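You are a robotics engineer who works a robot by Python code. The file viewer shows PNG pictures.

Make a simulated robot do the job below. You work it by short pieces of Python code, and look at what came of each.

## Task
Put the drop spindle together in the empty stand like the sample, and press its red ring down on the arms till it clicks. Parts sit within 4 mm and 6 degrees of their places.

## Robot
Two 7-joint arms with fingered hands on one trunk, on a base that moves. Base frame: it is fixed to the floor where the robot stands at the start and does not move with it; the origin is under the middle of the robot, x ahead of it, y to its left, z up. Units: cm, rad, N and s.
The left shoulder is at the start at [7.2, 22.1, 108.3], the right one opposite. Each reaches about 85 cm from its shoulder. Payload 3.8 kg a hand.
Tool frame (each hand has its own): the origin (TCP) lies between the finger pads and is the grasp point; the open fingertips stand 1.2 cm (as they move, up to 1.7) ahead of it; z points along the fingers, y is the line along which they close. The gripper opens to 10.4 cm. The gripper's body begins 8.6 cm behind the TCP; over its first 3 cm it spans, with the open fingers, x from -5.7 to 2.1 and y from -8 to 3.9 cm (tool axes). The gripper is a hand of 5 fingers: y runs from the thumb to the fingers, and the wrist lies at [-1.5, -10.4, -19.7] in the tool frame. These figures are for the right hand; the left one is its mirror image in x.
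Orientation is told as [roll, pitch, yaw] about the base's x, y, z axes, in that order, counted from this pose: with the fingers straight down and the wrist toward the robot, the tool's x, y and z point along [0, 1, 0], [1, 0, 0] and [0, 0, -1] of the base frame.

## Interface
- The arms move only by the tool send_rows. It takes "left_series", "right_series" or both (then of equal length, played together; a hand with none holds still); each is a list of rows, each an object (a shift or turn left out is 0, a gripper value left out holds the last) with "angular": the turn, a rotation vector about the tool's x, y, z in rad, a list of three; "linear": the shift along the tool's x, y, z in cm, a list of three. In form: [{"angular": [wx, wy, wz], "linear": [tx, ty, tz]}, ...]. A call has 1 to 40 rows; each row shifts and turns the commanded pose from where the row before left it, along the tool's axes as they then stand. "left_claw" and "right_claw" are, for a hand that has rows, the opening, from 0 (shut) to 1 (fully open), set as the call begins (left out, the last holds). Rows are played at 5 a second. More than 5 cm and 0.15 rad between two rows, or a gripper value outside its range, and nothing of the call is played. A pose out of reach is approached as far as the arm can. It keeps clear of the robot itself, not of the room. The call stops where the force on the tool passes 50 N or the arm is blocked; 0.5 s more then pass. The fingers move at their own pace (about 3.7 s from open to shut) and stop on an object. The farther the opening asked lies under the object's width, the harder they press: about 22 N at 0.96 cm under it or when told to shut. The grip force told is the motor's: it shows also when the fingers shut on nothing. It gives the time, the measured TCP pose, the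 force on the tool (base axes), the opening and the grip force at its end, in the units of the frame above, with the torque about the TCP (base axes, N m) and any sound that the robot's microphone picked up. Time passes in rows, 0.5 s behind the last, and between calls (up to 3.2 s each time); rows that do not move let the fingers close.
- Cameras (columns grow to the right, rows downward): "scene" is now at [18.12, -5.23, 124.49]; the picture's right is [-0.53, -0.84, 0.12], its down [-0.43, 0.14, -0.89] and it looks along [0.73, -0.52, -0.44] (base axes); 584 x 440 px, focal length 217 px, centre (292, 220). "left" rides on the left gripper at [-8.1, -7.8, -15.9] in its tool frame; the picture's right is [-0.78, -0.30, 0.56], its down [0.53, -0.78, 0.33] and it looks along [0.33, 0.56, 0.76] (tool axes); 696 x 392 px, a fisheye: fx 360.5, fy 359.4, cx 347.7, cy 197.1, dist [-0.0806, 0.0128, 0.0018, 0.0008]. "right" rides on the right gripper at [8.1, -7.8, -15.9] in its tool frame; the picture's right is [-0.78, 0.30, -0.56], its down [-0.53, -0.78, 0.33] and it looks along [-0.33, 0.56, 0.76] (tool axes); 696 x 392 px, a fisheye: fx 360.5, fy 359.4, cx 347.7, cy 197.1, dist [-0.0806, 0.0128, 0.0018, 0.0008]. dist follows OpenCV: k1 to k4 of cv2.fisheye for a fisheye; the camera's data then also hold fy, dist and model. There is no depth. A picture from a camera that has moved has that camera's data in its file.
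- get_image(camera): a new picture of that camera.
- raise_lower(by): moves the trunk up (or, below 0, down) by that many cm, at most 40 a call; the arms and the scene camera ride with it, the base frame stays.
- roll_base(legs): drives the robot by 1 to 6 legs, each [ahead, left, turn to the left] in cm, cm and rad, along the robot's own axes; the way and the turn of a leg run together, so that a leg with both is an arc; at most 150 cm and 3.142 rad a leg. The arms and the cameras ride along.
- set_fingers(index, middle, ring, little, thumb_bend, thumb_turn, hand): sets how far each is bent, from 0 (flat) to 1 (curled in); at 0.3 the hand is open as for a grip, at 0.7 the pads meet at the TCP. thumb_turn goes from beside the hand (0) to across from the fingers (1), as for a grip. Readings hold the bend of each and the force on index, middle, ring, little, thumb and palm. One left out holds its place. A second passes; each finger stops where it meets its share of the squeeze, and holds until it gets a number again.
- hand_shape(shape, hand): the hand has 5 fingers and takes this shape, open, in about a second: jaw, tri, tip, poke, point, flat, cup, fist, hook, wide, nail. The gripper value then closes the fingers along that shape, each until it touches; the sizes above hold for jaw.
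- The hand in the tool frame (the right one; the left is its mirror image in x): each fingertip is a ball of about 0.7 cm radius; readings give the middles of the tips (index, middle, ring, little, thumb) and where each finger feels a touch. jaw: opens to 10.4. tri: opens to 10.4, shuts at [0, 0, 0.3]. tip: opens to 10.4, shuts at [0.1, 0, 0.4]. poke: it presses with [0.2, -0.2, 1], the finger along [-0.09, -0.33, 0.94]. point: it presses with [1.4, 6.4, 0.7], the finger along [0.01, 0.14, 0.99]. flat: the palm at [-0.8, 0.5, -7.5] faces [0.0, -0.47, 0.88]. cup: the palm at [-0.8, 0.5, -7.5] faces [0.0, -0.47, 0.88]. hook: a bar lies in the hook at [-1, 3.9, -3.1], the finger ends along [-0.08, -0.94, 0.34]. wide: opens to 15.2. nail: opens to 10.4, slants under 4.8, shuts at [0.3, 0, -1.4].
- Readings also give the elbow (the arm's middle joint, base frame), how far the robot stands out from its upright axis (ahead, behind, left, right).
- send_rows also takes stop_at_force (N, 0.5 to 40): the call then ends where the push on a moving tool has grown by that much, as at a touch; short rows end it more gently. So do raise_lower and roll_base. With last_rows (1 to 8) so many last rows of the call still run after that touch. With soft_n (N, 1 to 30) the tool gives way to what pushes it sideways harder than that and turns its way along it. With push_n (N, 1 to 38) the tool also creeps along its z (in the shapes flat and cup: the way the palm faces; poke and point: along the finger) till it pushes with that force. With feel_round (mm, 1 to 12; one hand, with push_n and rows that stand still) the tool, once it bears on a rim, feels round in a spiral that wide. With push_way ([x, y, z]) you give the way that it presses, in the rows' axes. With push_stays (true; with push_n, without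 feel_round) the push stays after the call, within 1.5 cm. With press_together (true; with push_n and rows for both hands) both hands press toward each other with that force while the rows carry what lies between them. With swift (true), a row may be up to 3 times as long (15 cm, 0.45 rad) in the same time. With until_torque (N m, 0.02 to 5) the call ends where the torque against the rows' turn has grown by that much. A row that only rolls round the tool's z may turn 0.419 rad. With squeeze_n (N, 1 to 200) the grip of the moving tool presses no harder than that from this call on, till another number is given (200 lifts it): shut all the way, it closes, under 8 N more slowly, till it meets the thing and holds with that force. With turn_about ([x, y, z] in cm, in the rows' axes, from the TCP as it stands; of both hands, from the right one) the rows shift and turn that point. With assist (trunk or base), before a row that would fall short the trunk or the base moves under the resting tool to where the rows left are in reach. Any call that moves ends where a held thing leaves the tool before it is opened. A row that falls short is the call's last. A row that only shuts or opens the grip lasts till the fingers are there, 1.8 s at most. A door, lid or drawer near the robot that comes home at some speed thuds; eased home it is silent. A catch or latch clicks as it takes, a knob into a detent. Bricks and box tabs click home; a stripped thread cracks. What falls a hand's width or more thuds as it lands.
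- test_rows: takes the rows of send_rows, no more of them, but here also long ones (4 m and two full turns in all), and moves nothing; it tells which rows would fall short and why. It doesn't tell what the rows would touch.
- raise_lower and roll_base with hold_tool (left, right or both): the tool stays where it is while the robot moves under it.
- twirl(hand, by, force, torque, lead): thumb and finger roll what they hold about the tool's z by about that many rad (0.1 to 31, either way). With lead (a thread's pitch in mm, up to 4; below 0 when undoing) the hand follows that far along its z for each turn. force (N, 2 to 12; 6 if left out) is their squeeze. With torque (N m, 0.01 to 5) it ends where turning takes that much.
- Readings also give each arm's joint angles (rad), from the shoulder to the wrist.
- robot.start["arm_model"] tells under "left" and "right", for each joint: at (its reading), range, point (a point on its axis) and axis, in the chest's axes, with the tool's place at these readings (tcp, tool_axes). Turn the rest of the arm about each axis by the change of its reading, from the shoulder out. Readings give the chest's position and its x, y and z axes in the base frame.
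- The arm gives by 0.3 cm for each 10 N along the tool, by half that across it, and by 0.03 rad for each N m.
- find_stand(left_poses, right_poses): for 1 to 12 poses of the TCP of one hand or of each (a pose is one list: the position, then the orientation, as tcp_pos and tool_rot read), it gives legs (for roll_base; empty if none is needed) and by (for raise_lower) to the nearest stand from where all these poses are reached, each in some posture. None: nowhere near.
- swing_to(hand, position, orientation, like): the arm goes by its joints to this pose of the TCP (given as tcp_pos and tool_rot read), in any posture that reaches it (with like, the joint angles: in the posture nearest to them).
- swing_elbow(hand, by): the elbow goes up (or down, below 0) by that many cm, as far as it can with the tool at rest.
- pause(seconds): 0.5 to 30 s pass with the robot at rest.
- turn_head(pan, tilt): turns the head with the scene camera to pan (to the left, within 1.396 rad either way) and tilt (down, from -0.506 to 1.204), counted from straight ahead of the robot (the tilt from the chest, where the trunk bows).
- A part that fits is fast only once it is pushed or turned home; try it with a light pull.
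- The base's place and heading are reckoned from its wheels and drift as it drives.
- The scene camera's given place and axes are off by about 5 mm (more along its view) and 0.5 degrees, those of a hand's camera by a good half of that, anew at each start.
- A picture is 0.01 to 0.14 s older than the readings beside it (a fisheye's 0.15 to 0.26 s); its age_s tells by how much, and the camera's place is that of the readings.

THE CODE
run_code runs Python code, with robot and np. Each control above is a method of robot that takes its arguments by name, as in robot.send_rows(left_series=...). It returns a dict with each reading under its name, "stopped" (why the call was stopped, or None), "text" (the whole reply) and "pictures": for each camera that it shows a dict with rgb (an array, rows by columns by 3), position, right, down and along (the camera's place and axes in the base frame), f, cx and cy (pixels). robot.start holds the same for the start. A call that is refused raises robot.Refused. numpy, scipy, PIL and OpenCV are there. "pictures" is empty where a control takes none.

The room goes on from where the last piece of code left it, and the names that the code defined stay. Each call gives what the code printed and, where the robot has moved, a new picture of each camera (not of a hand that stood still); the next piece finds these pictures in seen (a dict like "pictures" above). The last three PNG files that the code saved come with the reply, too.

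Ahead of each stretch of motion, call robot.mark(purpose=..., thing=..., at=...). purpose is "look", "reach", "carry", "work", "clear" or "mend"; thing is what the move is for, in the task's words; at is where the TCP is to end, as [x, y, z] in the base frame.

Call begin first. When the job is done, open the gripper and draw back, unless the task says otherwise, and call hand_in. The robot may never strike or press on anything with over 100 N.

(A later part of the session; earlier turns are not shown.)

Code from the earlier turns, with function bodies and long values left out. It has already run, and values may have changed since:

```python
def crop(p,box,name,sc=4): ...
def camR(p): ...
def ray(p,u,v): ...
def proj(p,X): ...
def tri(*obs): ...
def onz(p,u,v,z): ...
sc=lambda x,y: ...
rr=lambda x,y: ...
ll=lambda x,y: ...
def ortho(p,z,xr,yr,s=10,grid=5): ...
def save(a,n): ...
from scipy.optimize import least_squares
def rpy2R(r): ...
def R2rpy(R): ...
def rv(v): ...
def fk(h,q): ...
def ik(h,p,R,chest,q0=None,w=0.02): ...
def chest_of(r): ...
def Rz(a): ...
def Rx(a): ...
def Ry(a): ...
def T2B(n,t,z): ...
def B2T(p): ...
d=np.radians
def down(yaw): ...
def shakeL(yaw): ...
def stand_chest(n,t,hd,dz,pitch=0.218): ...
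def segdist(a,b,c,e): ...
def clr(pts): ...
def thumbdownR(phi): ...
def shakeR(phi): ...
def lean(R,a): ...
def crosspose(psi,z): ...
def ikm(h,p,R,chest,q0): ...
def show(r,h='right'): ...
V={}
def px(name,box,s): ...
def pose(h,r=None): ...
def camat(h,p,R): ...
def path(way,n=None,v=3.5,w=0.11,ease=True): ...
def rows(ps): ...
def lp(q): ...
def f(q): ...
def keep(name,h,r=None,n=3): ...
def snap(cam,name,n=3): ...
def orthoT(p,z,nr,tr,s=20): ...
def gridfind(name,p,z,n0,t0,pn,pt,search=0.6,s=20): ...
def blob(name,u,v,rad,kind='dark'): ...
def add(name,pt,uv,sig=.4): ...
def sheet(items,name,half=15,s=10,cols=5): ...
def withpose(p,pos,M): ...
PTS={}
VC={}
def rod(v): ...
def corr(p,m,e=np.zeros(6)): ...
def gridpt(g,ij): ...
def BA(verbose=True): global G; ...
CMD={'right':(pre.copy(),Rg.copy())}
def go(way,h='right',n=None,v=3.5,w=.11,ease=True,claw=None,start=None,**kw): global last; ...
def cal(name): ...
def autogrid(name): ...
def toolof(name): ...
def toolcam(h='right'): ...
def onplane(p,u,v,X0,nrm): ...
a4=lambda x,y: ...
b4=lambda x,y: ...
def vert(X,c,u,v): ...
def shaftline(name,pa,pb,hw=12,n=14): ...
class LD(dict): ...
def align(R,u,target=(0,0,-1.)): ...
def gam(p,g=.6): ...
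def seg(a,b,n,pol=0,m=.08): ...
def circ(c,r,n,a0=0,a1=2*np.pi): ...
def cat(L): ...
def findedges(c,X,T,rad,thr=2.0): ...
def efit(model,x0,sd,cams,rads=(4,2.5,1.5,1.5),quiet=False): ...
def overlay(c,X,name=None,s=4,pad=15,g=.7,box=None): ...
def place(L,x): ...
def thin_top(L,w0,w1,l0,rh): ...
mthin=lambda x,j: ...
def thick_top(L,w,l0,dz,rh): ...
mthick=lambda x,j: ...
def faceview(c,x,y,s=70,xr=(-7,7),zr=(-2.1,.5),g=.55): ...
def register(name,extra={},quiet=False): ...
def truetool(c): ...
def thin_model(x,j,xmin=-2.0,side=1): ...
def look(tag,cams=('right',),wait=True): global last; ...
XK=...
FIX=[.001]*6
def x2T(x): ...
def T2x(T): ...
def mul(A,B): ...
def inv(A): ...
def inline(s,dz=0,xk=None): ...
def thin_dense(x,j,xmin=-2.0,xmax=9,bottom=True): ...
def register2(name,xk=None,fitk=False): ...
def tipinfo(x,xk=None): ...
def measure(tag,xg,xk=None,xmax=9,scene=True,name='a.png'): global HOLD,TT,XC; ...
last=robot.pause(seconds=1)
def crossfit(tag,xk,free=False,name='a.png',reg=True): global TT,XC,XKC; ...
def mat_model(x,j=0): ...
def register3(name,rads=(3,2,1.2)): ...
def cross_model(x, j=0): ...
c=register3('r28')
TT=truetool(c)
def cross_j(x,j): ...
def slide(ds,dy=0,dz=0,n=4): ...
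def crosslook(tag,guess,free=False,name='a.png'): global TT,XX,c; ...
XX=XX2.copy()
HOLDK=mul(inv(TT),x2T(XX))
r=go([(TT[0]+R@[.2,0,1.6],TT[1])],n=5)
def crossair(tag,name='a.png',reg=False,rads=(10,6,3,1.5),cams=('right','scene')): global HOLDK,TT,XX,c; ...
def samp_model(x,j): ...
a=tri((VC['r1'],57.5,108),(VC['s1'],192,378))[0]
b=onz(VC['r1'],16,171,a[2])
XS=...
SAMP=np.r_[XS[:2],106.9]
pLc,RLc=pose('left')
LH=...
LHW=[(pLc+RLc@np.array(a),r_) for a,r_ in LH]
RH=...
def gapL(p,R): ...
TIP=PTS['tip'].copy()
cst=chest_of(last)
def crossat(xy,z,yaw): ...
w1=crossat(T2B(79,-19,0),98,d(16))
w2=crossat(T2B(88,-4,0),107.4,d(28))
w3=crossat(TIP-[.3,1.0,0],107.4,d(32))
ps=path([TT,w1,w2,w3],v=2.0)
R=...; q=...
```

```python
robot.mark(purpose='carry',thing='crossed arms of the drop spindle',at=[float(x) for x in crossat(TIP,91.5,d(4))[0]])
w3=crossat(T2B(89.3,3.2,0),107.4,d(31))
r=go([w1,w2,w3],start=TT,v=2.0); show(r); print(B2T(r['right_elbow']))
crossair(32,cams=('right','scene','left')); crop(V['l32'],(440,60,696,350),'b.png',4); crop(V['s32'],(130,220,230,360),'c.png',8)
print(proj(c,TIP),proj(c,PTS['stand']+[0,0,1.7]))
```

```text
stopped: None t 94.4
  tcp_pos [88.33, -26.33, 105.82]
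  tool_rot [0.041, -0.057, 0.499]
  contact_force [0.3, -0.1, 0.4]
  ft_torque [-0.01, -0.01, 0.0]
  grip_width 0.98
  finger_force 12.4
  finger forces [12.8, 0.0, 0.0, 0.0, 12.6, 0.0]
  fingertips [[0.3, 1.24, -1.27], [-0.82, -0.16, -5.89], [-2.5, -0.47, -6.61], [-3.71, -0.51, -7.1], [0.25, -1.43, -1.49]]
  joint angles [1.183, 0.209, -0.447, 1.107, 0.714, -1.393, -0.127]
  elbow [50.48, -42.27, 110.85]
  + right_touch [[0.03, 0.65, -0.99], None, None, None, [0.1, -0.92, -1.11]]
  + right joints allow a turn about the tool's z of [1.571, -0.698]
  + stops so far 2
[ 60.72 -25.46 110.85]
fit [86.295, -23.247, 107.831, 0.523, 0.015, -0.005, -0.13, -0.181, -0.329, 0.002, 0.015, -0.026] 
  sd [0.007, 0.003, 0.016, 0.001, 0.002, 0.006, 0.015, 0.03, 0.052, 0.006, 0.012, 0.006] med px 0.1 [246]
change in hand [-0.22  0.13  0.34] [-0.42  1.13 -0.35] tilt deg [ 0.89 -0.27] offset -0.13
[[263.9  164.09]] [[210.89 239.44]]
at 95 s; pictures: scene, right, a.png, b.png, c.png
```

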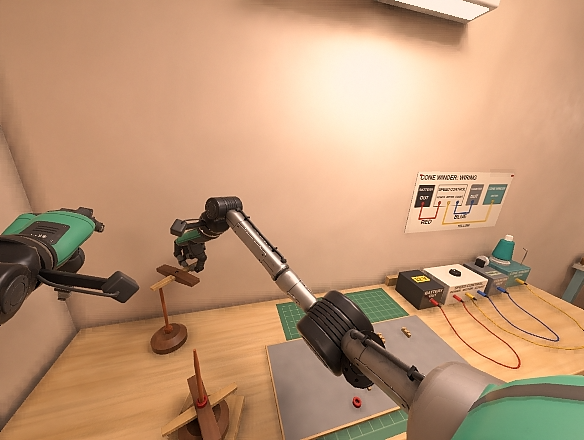

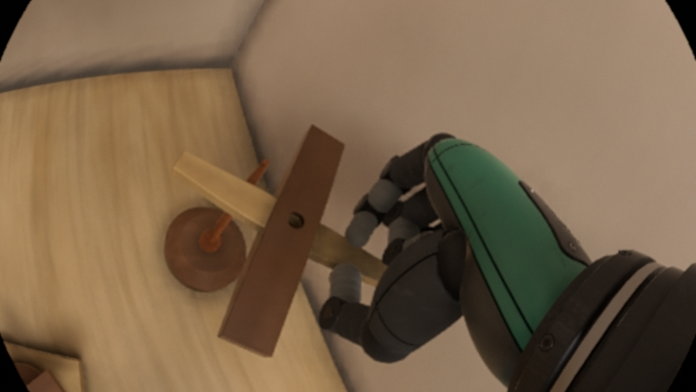

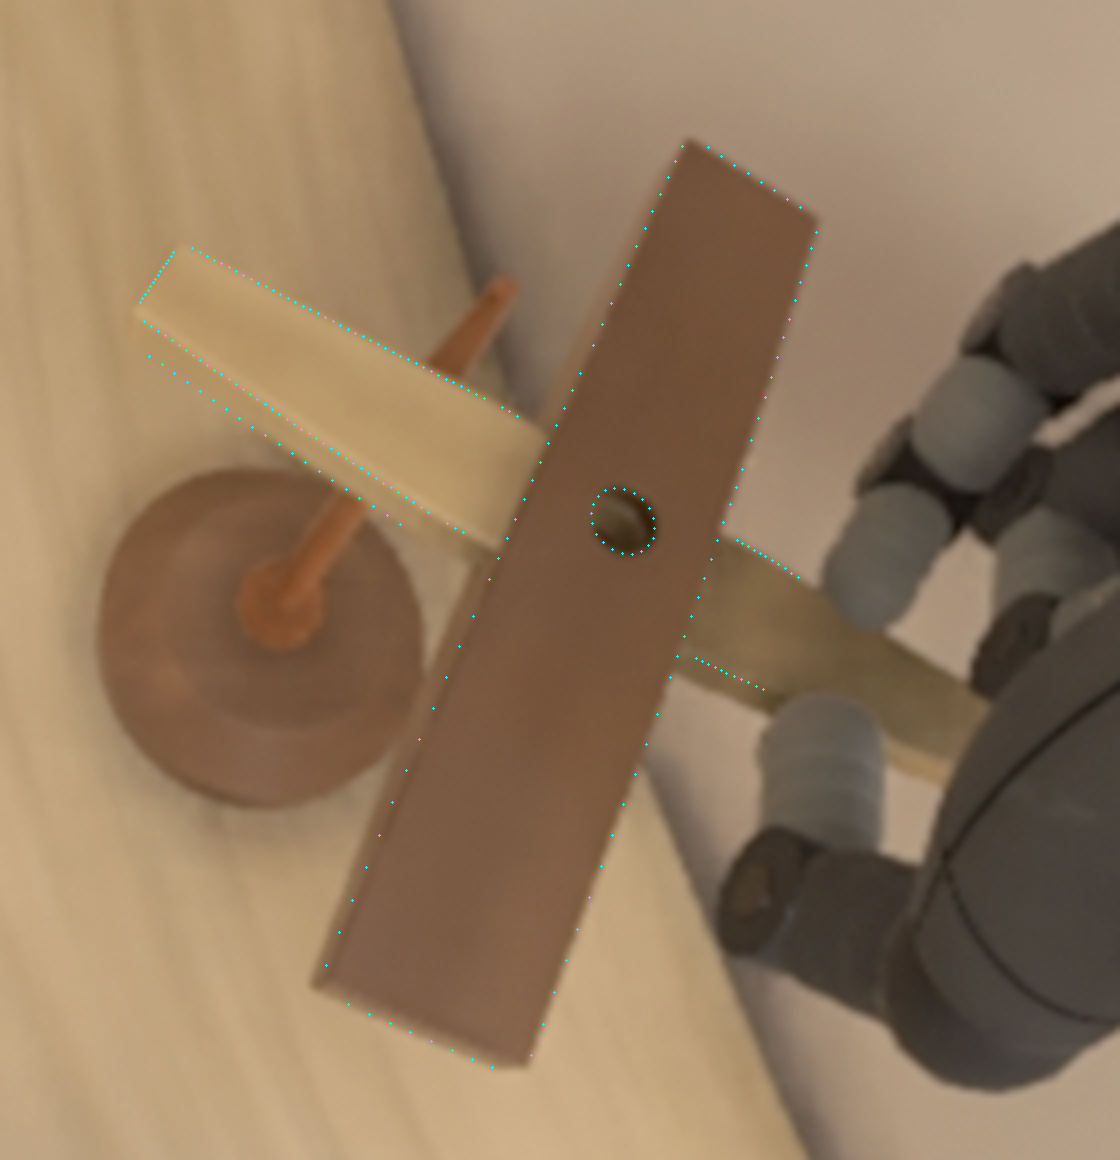

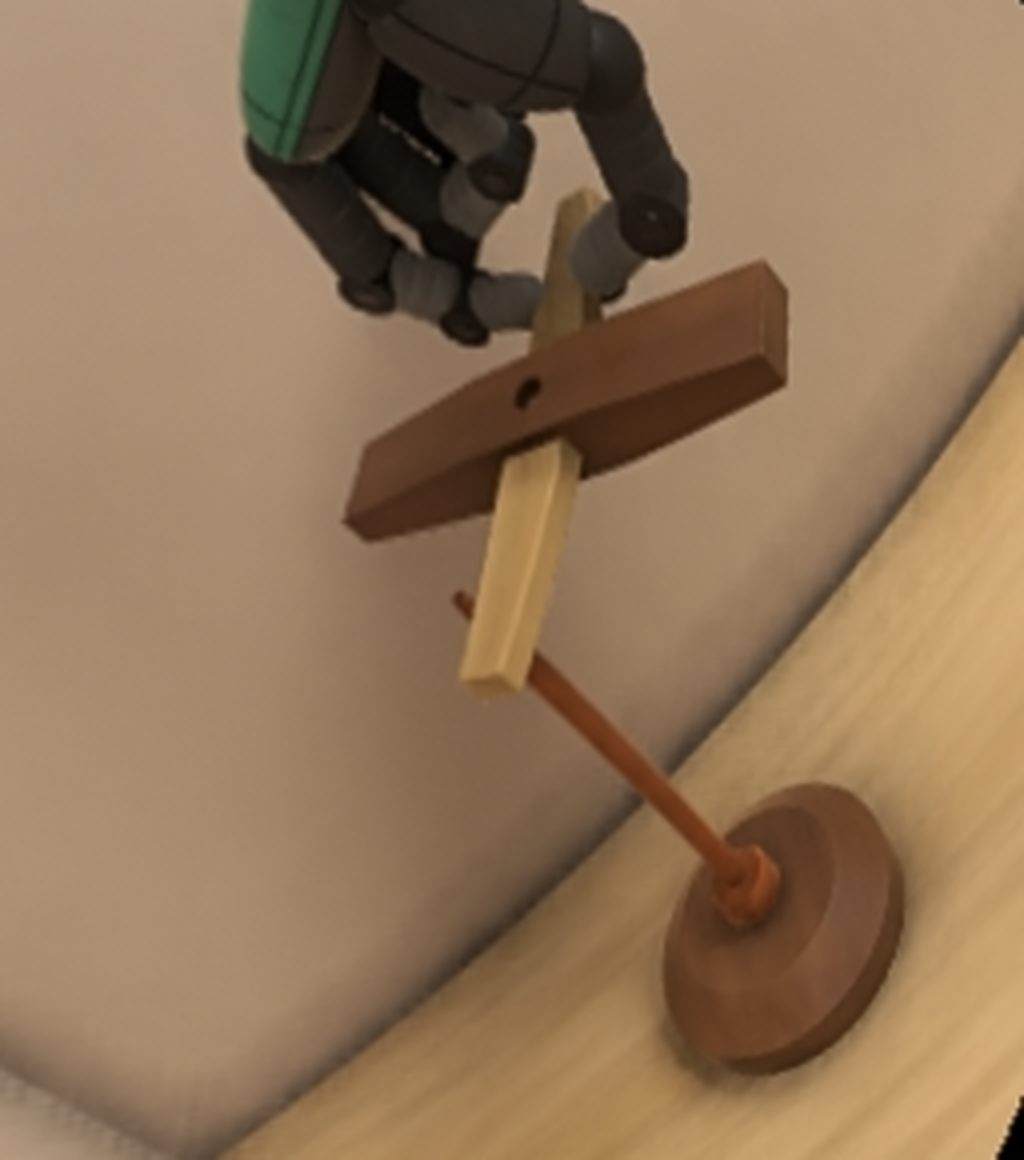

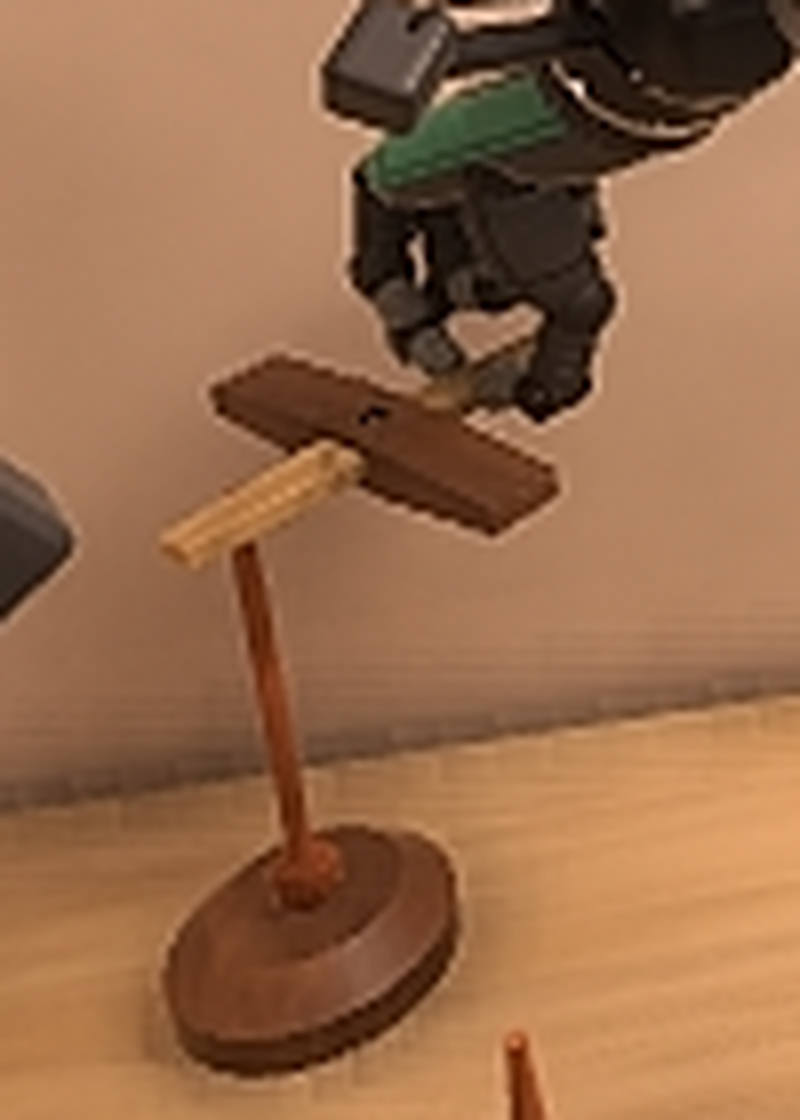

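```python
X31=np.array([59.95,-43.807,88.897,0.157,-0.013,0.011,-0.045,0.043,0.03,0.012,-0.014,-0.002])
HOLDK=mul(inv(truetool(VC['r31'])),x2T(X31)); XX=np.r_[T2x(mul(TT,HOLDK)),X31[6:]]; print(XX[:6].round(3).tolist(),TT[0]-w3[0])
def regleft(name,pts):
    c0=cal(name); sdv=np.array([.25]*3+[.004]*3); W=np.array([a for a,b in pts]); o=np.array([b for a,b in pts])
    s=least_squares(lambda e:np.r_[((proj(corr(c0,np.zeros(6),e),W)-o)/.4).ravel(),e/sdv],np.zeros(6),x_scale=sdv); print('left reg',s.x[:3],s.x[3:]*1000,(s.fun[:-6]*.4).round(1)); VC[name]=corr(c0,np.zeros(6),s.x); return VC[name]
K=x2T(XX); kp=lambda *a:K[0]+K[1]@np.array(a); l32=px('l32',(440,60),4); a32=px('r32',(140,90),4)
cl=regleft('l32',[(kp(0,0,0),l32(528,392)[1:]),(kp(-6.5,-1.19,-.4),l32(765,258)[1:]),(kp(-6.5,1.19,-.4),l32(762,356)[1:]),(kp(6.5,1.19,-.4),l32(343,521)[1:]),(kp(6.5,-1.19,-.4),l32(364,445)[1:])])
tp,e=tri((cl,*l32(459,597)[1:]),(c,*a32(505,289)[1:])); print('tip',tp,e,TIP)
kb,e=tri((cl,*l32(735,875)[1:]),(c,*a32(284,597)[1:])); print('knob top',kb,e)
print('tip in cross frame',K[1].T@(tp-K[0]))
sheet([('r32',a32(505,289)[1:]),('l32',l32(459,597)[1:]),('r32',a32(284,597)[1:]),('l32',l32(735,875)[1:])],'b.png',cols=4)
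overlay(cl,cross_model(XX)[0],'a.png',8)
```

```text
[86.555, -23.25, 107.494, 0.531, -0.005, 0.001] [0.27 0.07 0.09]
left reg [0.06 0.03 0.09] [0.96 0.38 1.48] [ 0.   0.3  0.   0.4  0.  -0.6 -0.5  0.2  0.5 -0.3]
tip [ 88.95 -19.17 104.68] [0.02, 0.02] [ 88.71 -19.26 104.75]
knob top [ 88.73 -19.17  90.06] [0.04, 0.04]
tip in cross frame [ 4.12  2.3  -2.84]
at 95 s; pictures: b.png, a.png
```

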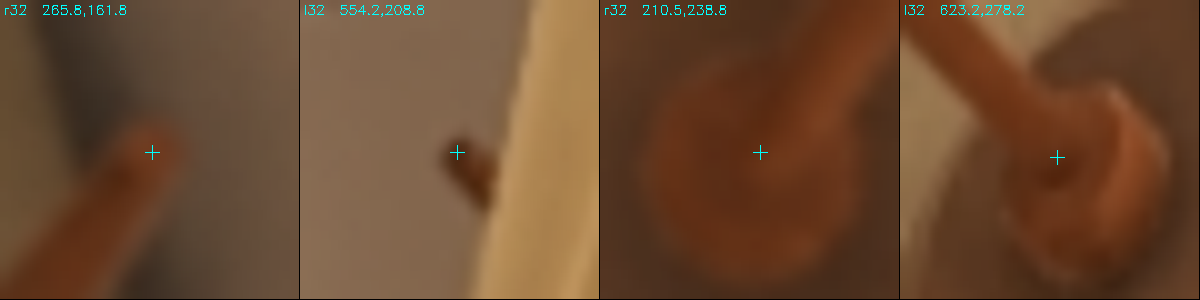

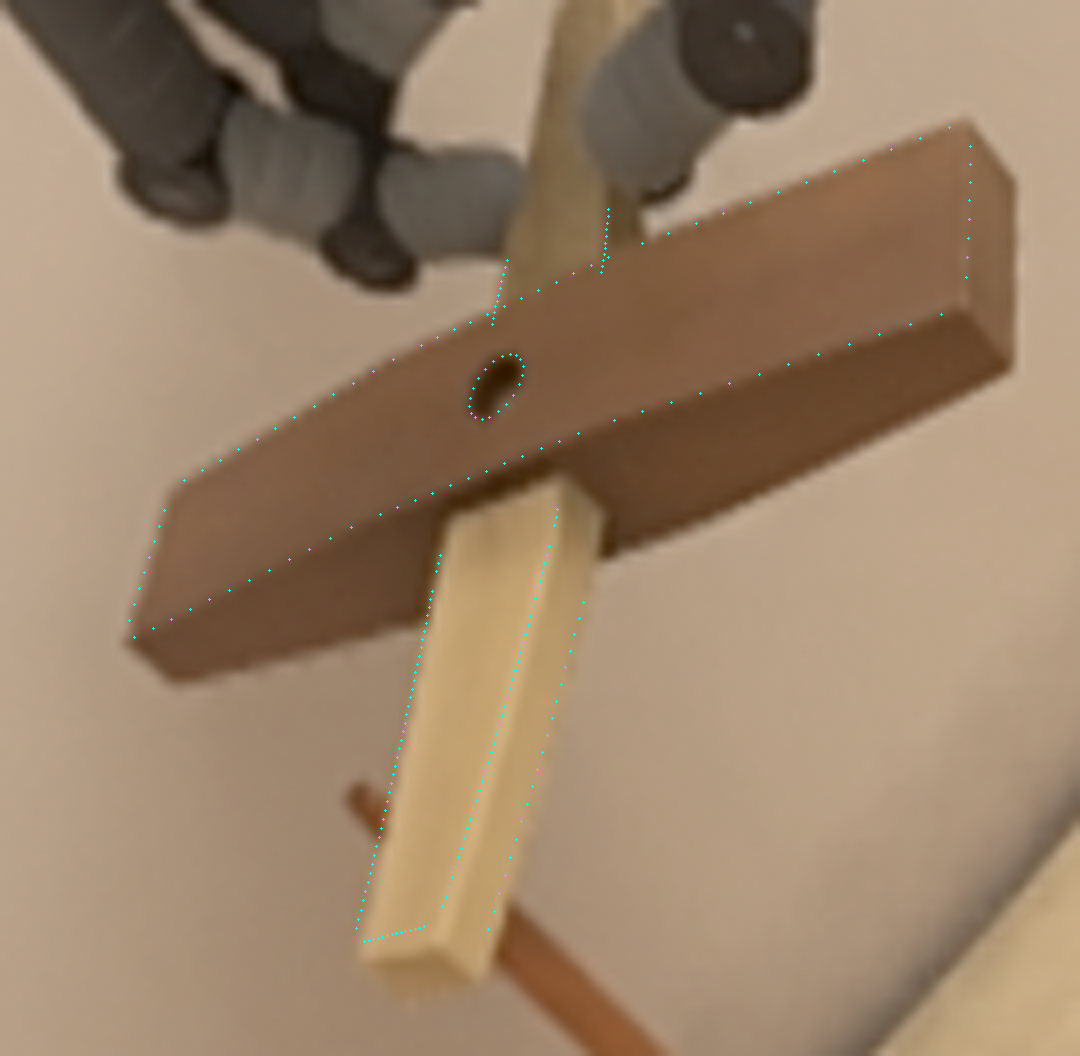

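```python
def cross_lr(x,j):
    X,T=cross_model(x); m=np.ones(len(X),bool)
    if j==0: m[36:44]=False; m[:36]=False
    return X[m],T[m]
XX=efit(cross_lr,np.r_[XX[:7],0,.04,0,0,0],[.2,.2,.2,.05,.05,.05,.2,.03,.01,.02,.002,.002],[c,cl],rads=(3,2,1.5)); HOLDK=mul(inv(TT),x2T(XX)); print(HOLDK[0])
tp,e=tri((cl,554.1,208.7),(c,266.0,161.6)); print(tp,e); TIP=tp.copy()
w=crossat(TIP,TIP[2]+1.7+.4,d(31)); print(gapL(*w))
r=go([w],start=TT,v=1.2); show(r)
look(33,('right','scene','left')); c=cal('r33'); TT=truetool(c); K=mul(TT,HOLDK); XX[:6]=T2x(K); print(XX[:6].round(3).tolist())
axis=np.linspace(TIP,kb,40)
overlay(c,np.vstack([cross_model(XX)[0],axis]),'a.png',4,box=(140,90,420,380)); overlay(cal('l33'),np.vstack([cross_model(XX)[0],axis]),'b.png',6); crop(V['s33'],(110,220,210,360),'c.png',8)
```

```text
fit [86.506, -23.237, 107.528, 0.53, -0.002, -0.021, -0.023, 0.029, -0.01, -0.007, 0.004, -0.018] 
  sd [0.007, 0.003, 0.006, 0.001, 0.001, 0.003, 0.005, 0.011, 0.015, 0.002, 0.004, 0.003] med px 0.17 [205, 247]
[ 3.71 -0.09 -1.42]
[ 88.97 -19.17 104.68] [0.01, 0.01]
4.6
stopped: None t 96.5
  tcp_pos [90.75, -22.41, 104.87]
  tool_rot [0.064, -0.053, 0.514]
  contact_force [0.1, -0.4, -0.7]
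  ft_torque [0.0, -0.03, -0.01]
  grip_width 0.91
  finger_force 13.3
  finger forces [12.5, 0.0, 0.0, 0.0, 12.5, 0.0]
  fingertips [[0.31, 1.1, -1.19], [-0.82, -0.16, -5.89], [-2.5, -0.47, -6.61], [-3.71, -0.51, -7.1], [0.33, -1.52, -1.46]]
  joint angles [1.29, 0.086, -0.471, 0.85, 0.7, -1.292, -0.171]
  elbow [51.92, -38.58, 113.69]
  + right_touch [[0.2, 0.69, -1.04], None, None, None, [0.19, -0.99, -1.12]]
  + right joints allow a turn about the tool's z of [1.222, -0.349]
  + stops so far 2
[88.863, -19.433, 106.71, 0.544, 0.004, -0.001]
at 97 s; pictures: scene, right, a.png, b.png, c.png
```

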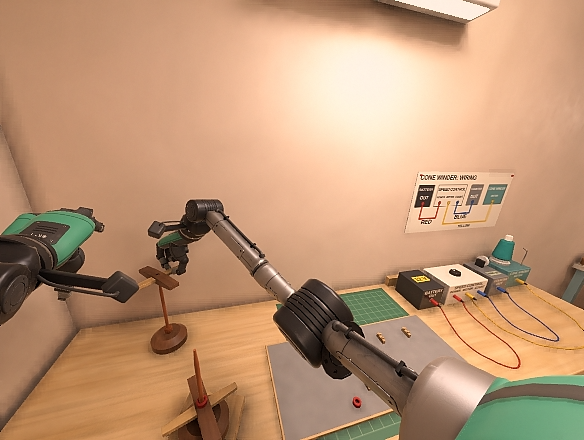

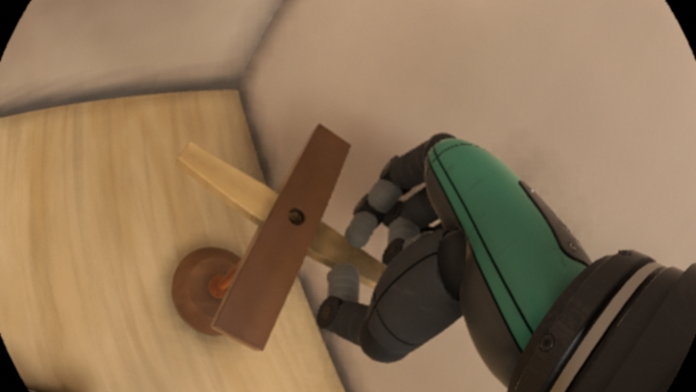

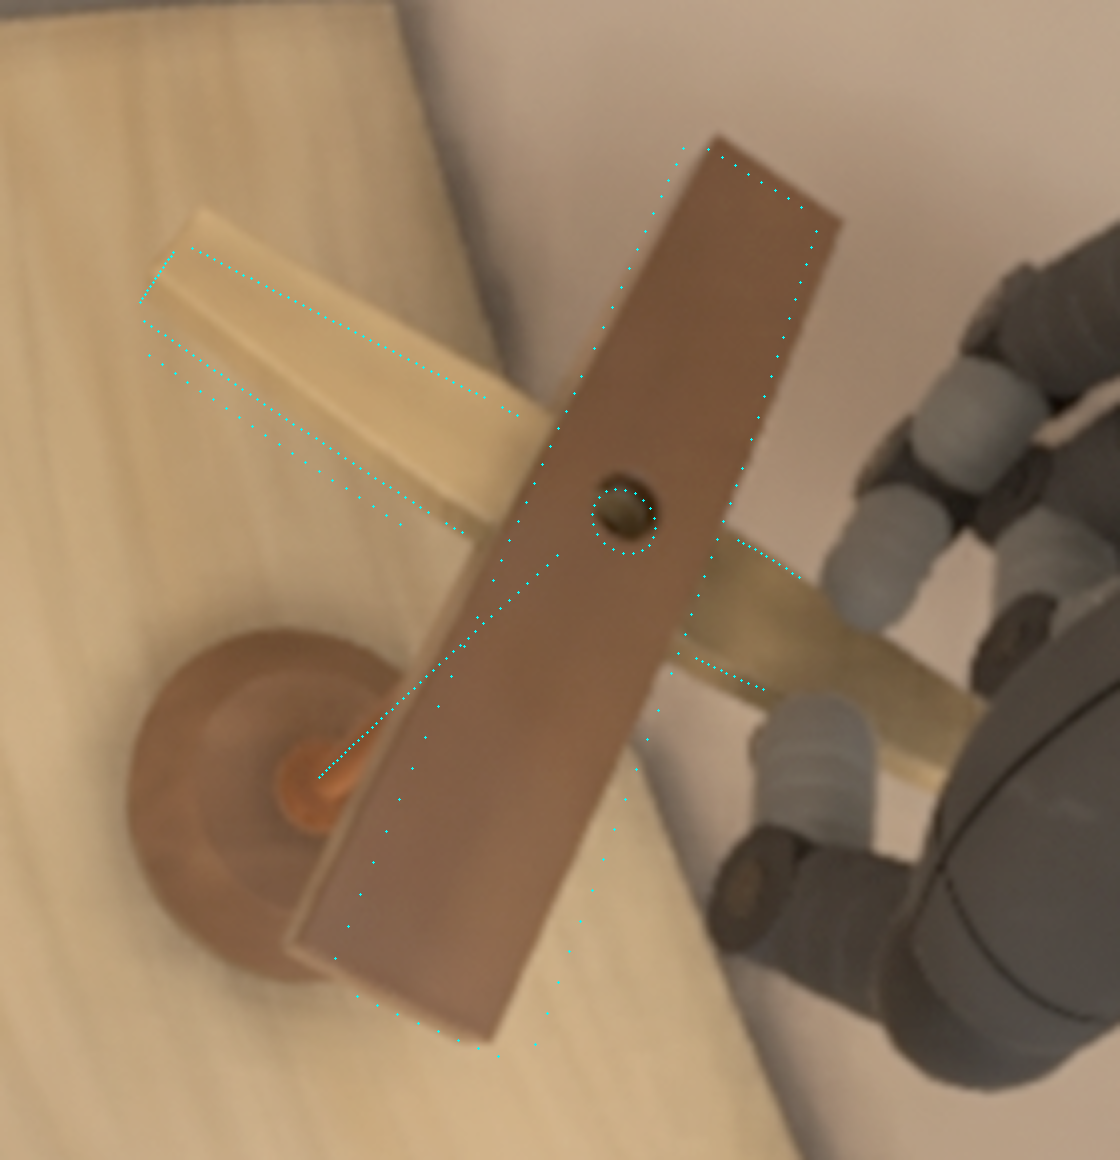

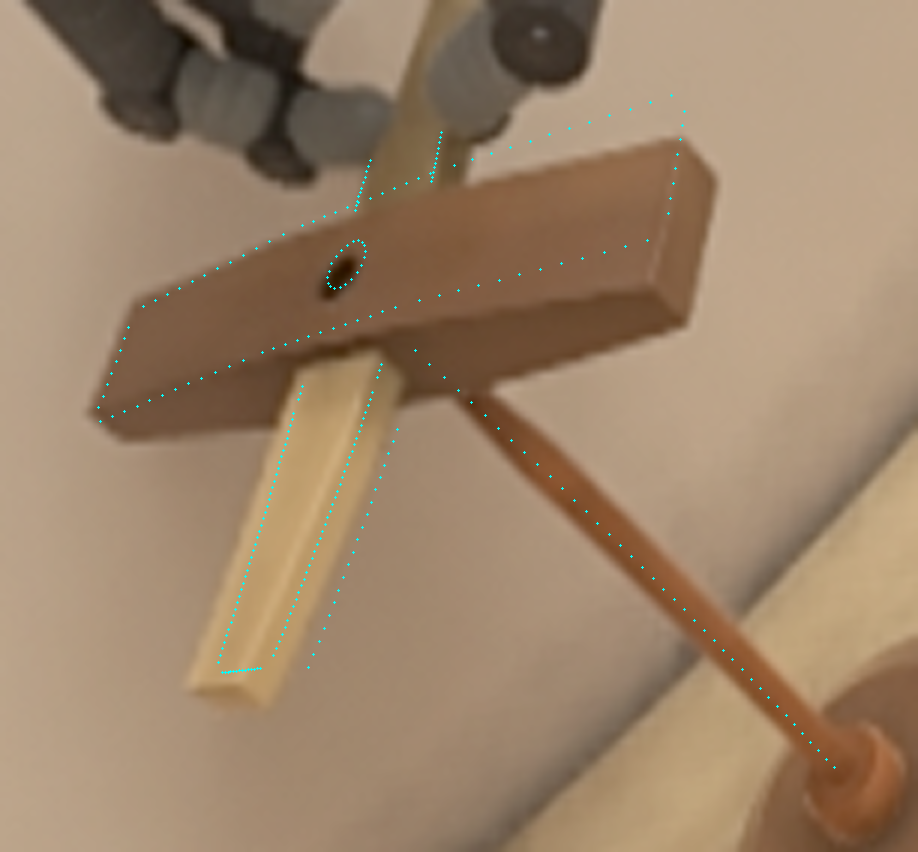

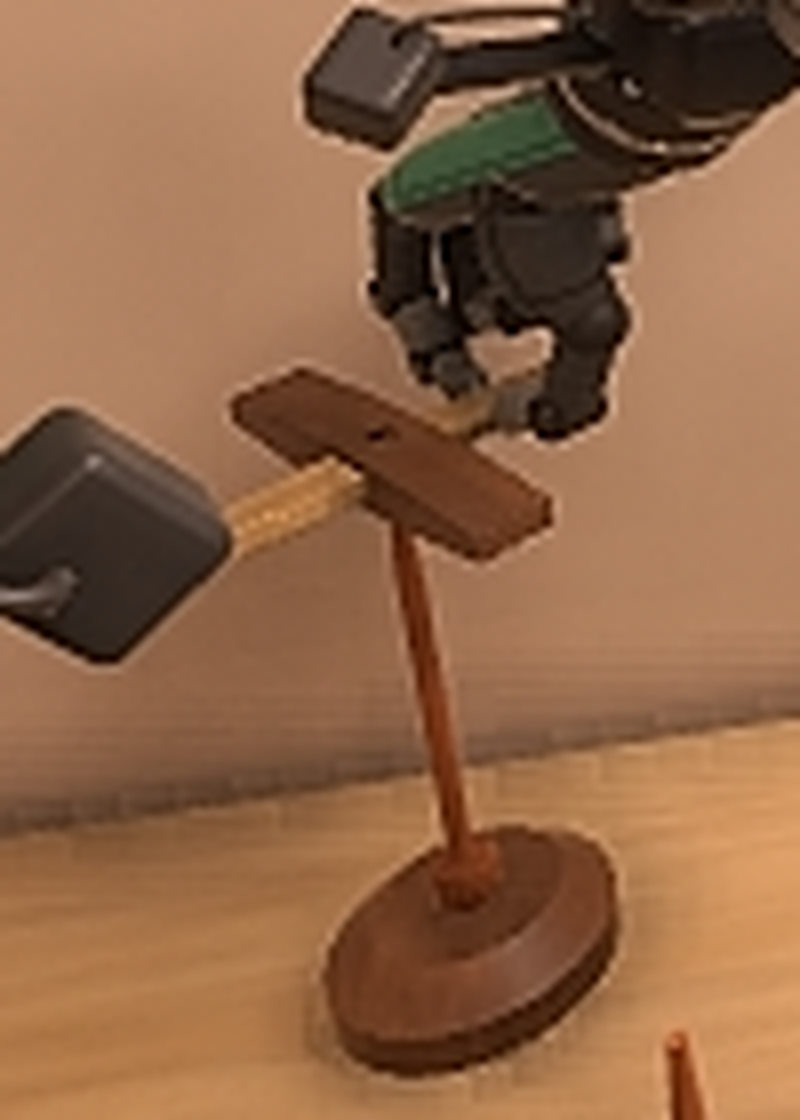

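```python
def stand_model(x,j=0): return cat([circ([x[0],x[1],x[2]],x[3],60),circ([x[0],x[1],x[4]],x[5],40)])
c32=cal('r32'); VC['r32']=c32
XST=efit(stand_model,[*kb[:2],86.5,4.0,88.1,2.6],[.3,.3,.3,.3,.3,.3],[c32,cl],rads=(3,2,1.5))
def tab_model(x,j=0): return place([seg([-1,0,0],[-12,0,0],15),seg([0,-1,0],[0,-32,0],40)],x)
cr=onz(c32,231.5,68,84.9); XTB=efit(tab_model,[*cr,G[3],0,0],[.5,.5,.001,.02,1e-4,1e-4],[c32],rads=(3,2,1.5))
crl=onz(cl,494,349,84.9); XTL=efit(lambda x,j:place([seg([-1,0,0],[-7,0,0],15),seg([0,-1,0],[0,-32,0],40)],x),[*crl,G[3],0,0],[.5,.5,.001,.02,1e-4,1e-4],[cl],rads=(3,2,1.5))
REF={'right':cat([circ([*XST[:3]],XST[3],60),tab_model(XTB)]),'left':cat([stand_model(XST),tab_model(XTL)])}
def register4(name,rads=(4,2,1.2)):
    c0=c=cal(name); X,T=REF[c['cam']]; e=np.zeros(6); sdv=np.array([.12]*3+[.002]*3)
    if c['cam']=='left': c0=c=dict(VC['l32']); c['rgb']=V[name]['rgb']; c.pop('lin',None); sdv=np.array([.03]*3+[.002]*3); rads=(2,1.2)
    for rad in rads:
        E=findedges(c,X,T,rad)
        s=least_squares(lambda e:np.r_[((proj(corr(c0,np.zeros(6),e),X)-E[0])*E[1]).sum(1)[E[2]]/.25,e/sdv],e,loss='cauchy',x_scale=sdv); e=s.x; c=corr(c0,np.zeros(6),e)
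    print('reg',name,e[:3],e[3:]*1000); VC[name]=c; return c
c=register4('r33'); cl3=register4('l33'); TT=truetool(c); print(TT[0]-w[0])
x0=np.r_[T2x(mul(mul(TT,HOLDK),(np.array([.2,0,0]),Rz(d(-4))))),XX[6],0,.04,0,0,0]
XX=efit(cross_lr,x0,[.3,.3,.3,.05,.05,.05,.2,.03,.01,.02,.002,.002],[c,cl3],rads=(4,3,2,1.5)); K=x2T(XX); print('tip in cross frame',K[1].T@(TIP-K[0]))
overlay(c,np.vstack([cross_model(XX)[0],axis,REF['right'][0]]),'a.png',4,box=(140,80,420,380)); overlay(cl3,np.vstack([cross_model(XX)[0],axis,stand_model(XST)[0]]),'b.png',6)
```

```text
fit [88.777, -19.177, 86.9, 4.451, 87.769, 2.7] 
  sd [0.021, 0.007, 0.029, 0.008, 0.047, 0.01] med px 0.22 [41, 68]
fit [106.465, 2.538, 84.9, -0.302, 0.0, -0.0] 
  sd [0.019, 0.025, 0.001, 0.002, 0.0, 0.0] med px 0.1 [39]
fit [106.35, 2.508, 84.9, -0.301, 0.0, -0.0] 
  sd [0.022, 0.019, 0.001, 0.001, 0.0, 0.0] med px 0.08 [54]
reg r33 [ 0.07  0.08 -0.07] [1.62 0.07 3.54]
reg l33 [-0.01 -0.01 -0.01] [ 0.61 -0.28 -0.9 ]
[-0.03 -0.11 -0.14]
fit [89.055, -19.171, 106.641, 0.491, -0.021, 0.007, 0.047, 0.035, 0.015, -0.006, -0.0, -0.018] 
  sd [0.008, 0.003, 0.007, 0.001, 0.001, 0.002, 0.006, 0.011, 0.013, 0.002, 0.002, 0.004] med px 0.19 [195, 249]
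tip in cross frame [-0.11  0.03 -1.96]
at 97 s; pictures: a.png, b.png
```

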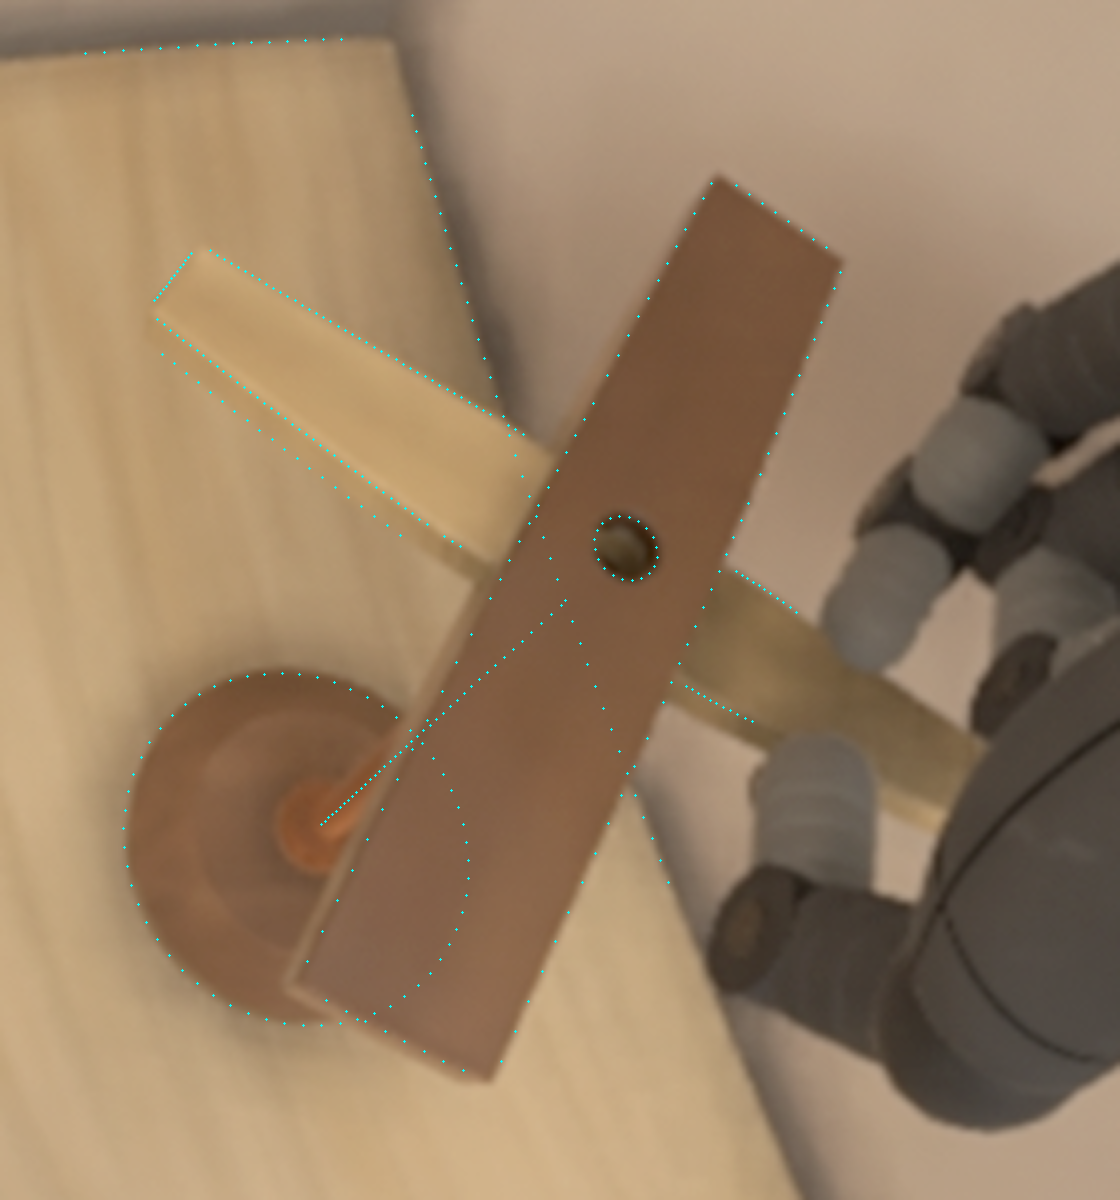

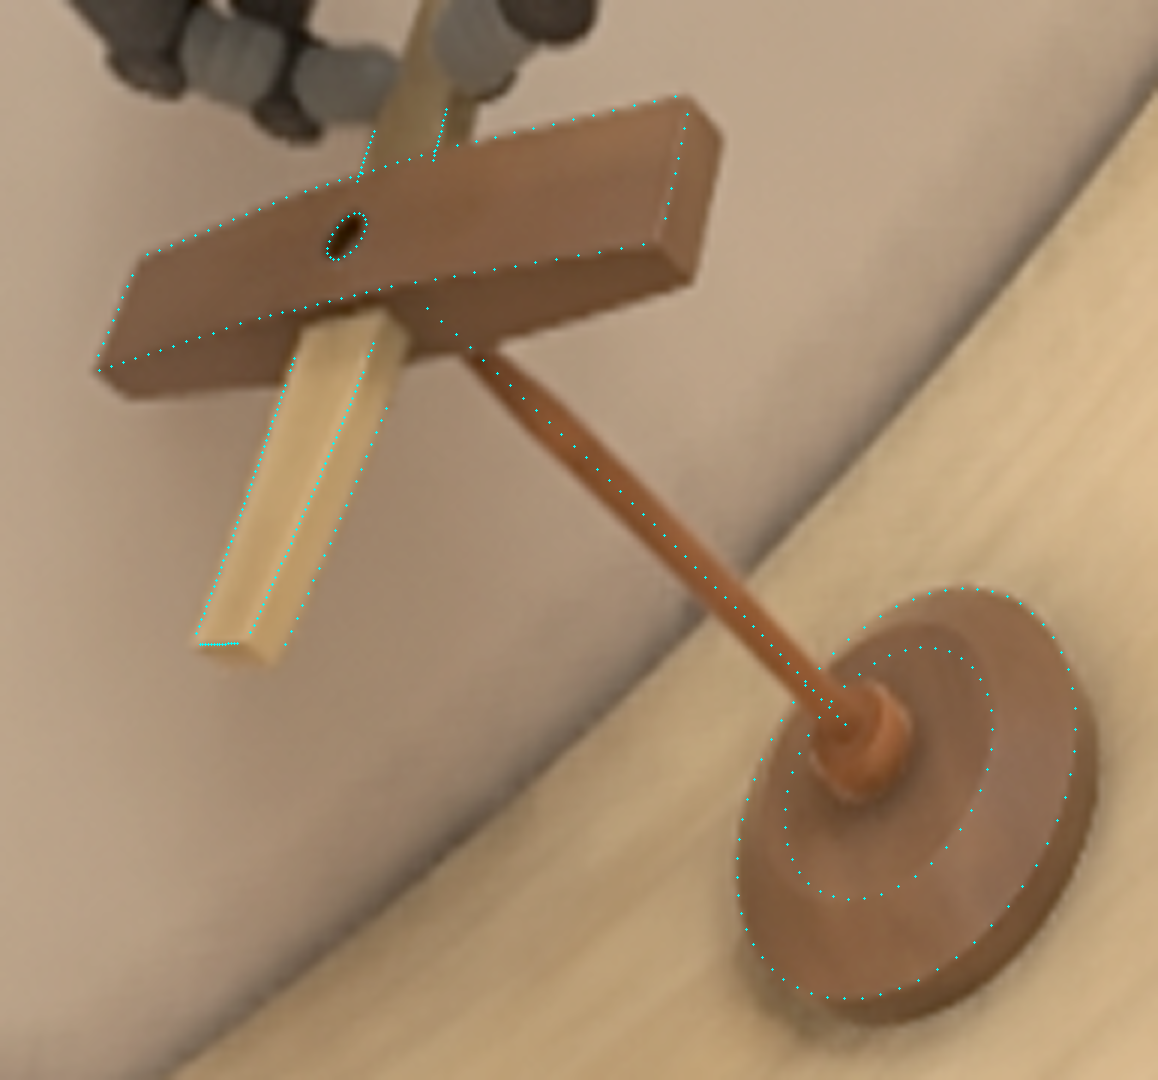

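```python
HOLDK=mul(inv(TT),x2T(XX)); BASE=np.array([88.78,-19.18,89.8])
def onshaft(z,yaw): 
    f=np.clip((z-.85-BASE[2])/(TIP[2]-BASE[2]),0,1); return crossat(BASE+(TIP-BASE)*f,z,yaw)
r=go([onshaft(106.6,XX[3]),onshaft(106.2,XX[3]),onshaft(103.6,XX[3])],start=TT,v=.35,w=.012,ease=False,stop_at_force=3); show(r)
def crossshaft(tag):
    global c,cl3,TT,XX,K,HOLDK
    look(tag,('right','left','scene')); c=register4('r%s'%tag); cl3=register4('l%s'%tag); TT=truetool(c); print('tool err',TT[0]-CMD['right'][0])
    XX=efit(cross_lr,np.r_[T2x(mul(TT,HOLDK)),XX[6],0,.04,0,0,0],[.3,.3,.3,.05,.05,.05,.2,.03,.02,.02,.01,.01],[c,cl3],rads=(5,3,2,1.5)); K=x2T(XX)
    new=mul(inv(TT),K); D=mul(inv(HOLDK),new); print('change in hand',D[0],np.degrees(T2x(D)[3:]))
    overlay(c,np.vstack([cross_model(XX)[0],axis]),'a.png',4,box=(140,80,420,380)); overlay(cl3,np.vstack([cross_model(XX)[0],axis,stand_model(XST)[0]]),'b.png',6)
crossshaft(34)
```

```text
stopped: None t 99.7
  tcp_pos [90.58, -22.44, 101.94]
  tool_rot [0.056, -0.035, 0.512]
  contact_force [-0.5, 0.5, -0.2]
  ft_torque [-0.01, 0.02, 0.01]
  grip_width 0.91
  finger_force 13.0
  finger forces [12.7, 0.1, 0.1, 0.0, 12.6, 0.0]
  fingertips [[0.31, 1.1, -1.19], [-0.82, -0.16, -5.89], [-2.5, -0.47, -6.61], [-3.71, -0.51, -7.1], [0.33, -1.52, -1.46]]
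  joint angles [1.248, 0.084, -0.483, 0.841, 0.686, -1.255, -0.182]
  elbow [51.72, -38.41, 112.42]
  + right_touch [[0.09, 0.74, -1.0], None, None, None, [0.01, -0.88, -1.06]]
  + right joints allow a turn about the tool's z of [1.222, -0.349]
  + stops so far 2
reg r34 [ 0.17  0.09 -0.  ] [-0.31 -0.13  2.56]
reg l34 [ 0.   -0.01 -0.02] [ 0.4  -0.31 -0.7 ]
tool err [0.13 0.07 0.02]
fit [88.977, -19.161, 103.611, 0.513, 0.003, -0.009, -0.038, -0.067, -0.153, 0.002, -0.005, -0.026] 
  sd [0.009, 0.004, 0.009, 0.001, 0.001, 0.004, 0.006, 0.012, 0.015, 0.002, 0.005, 0.004] med px 0.17 [199, 243]
change in hand [-0.11 -0.01 -0.  ] [ 1.31  0.45 -0.4 ]
at 100 s; pictures: scene, right, a.png, b.png
```

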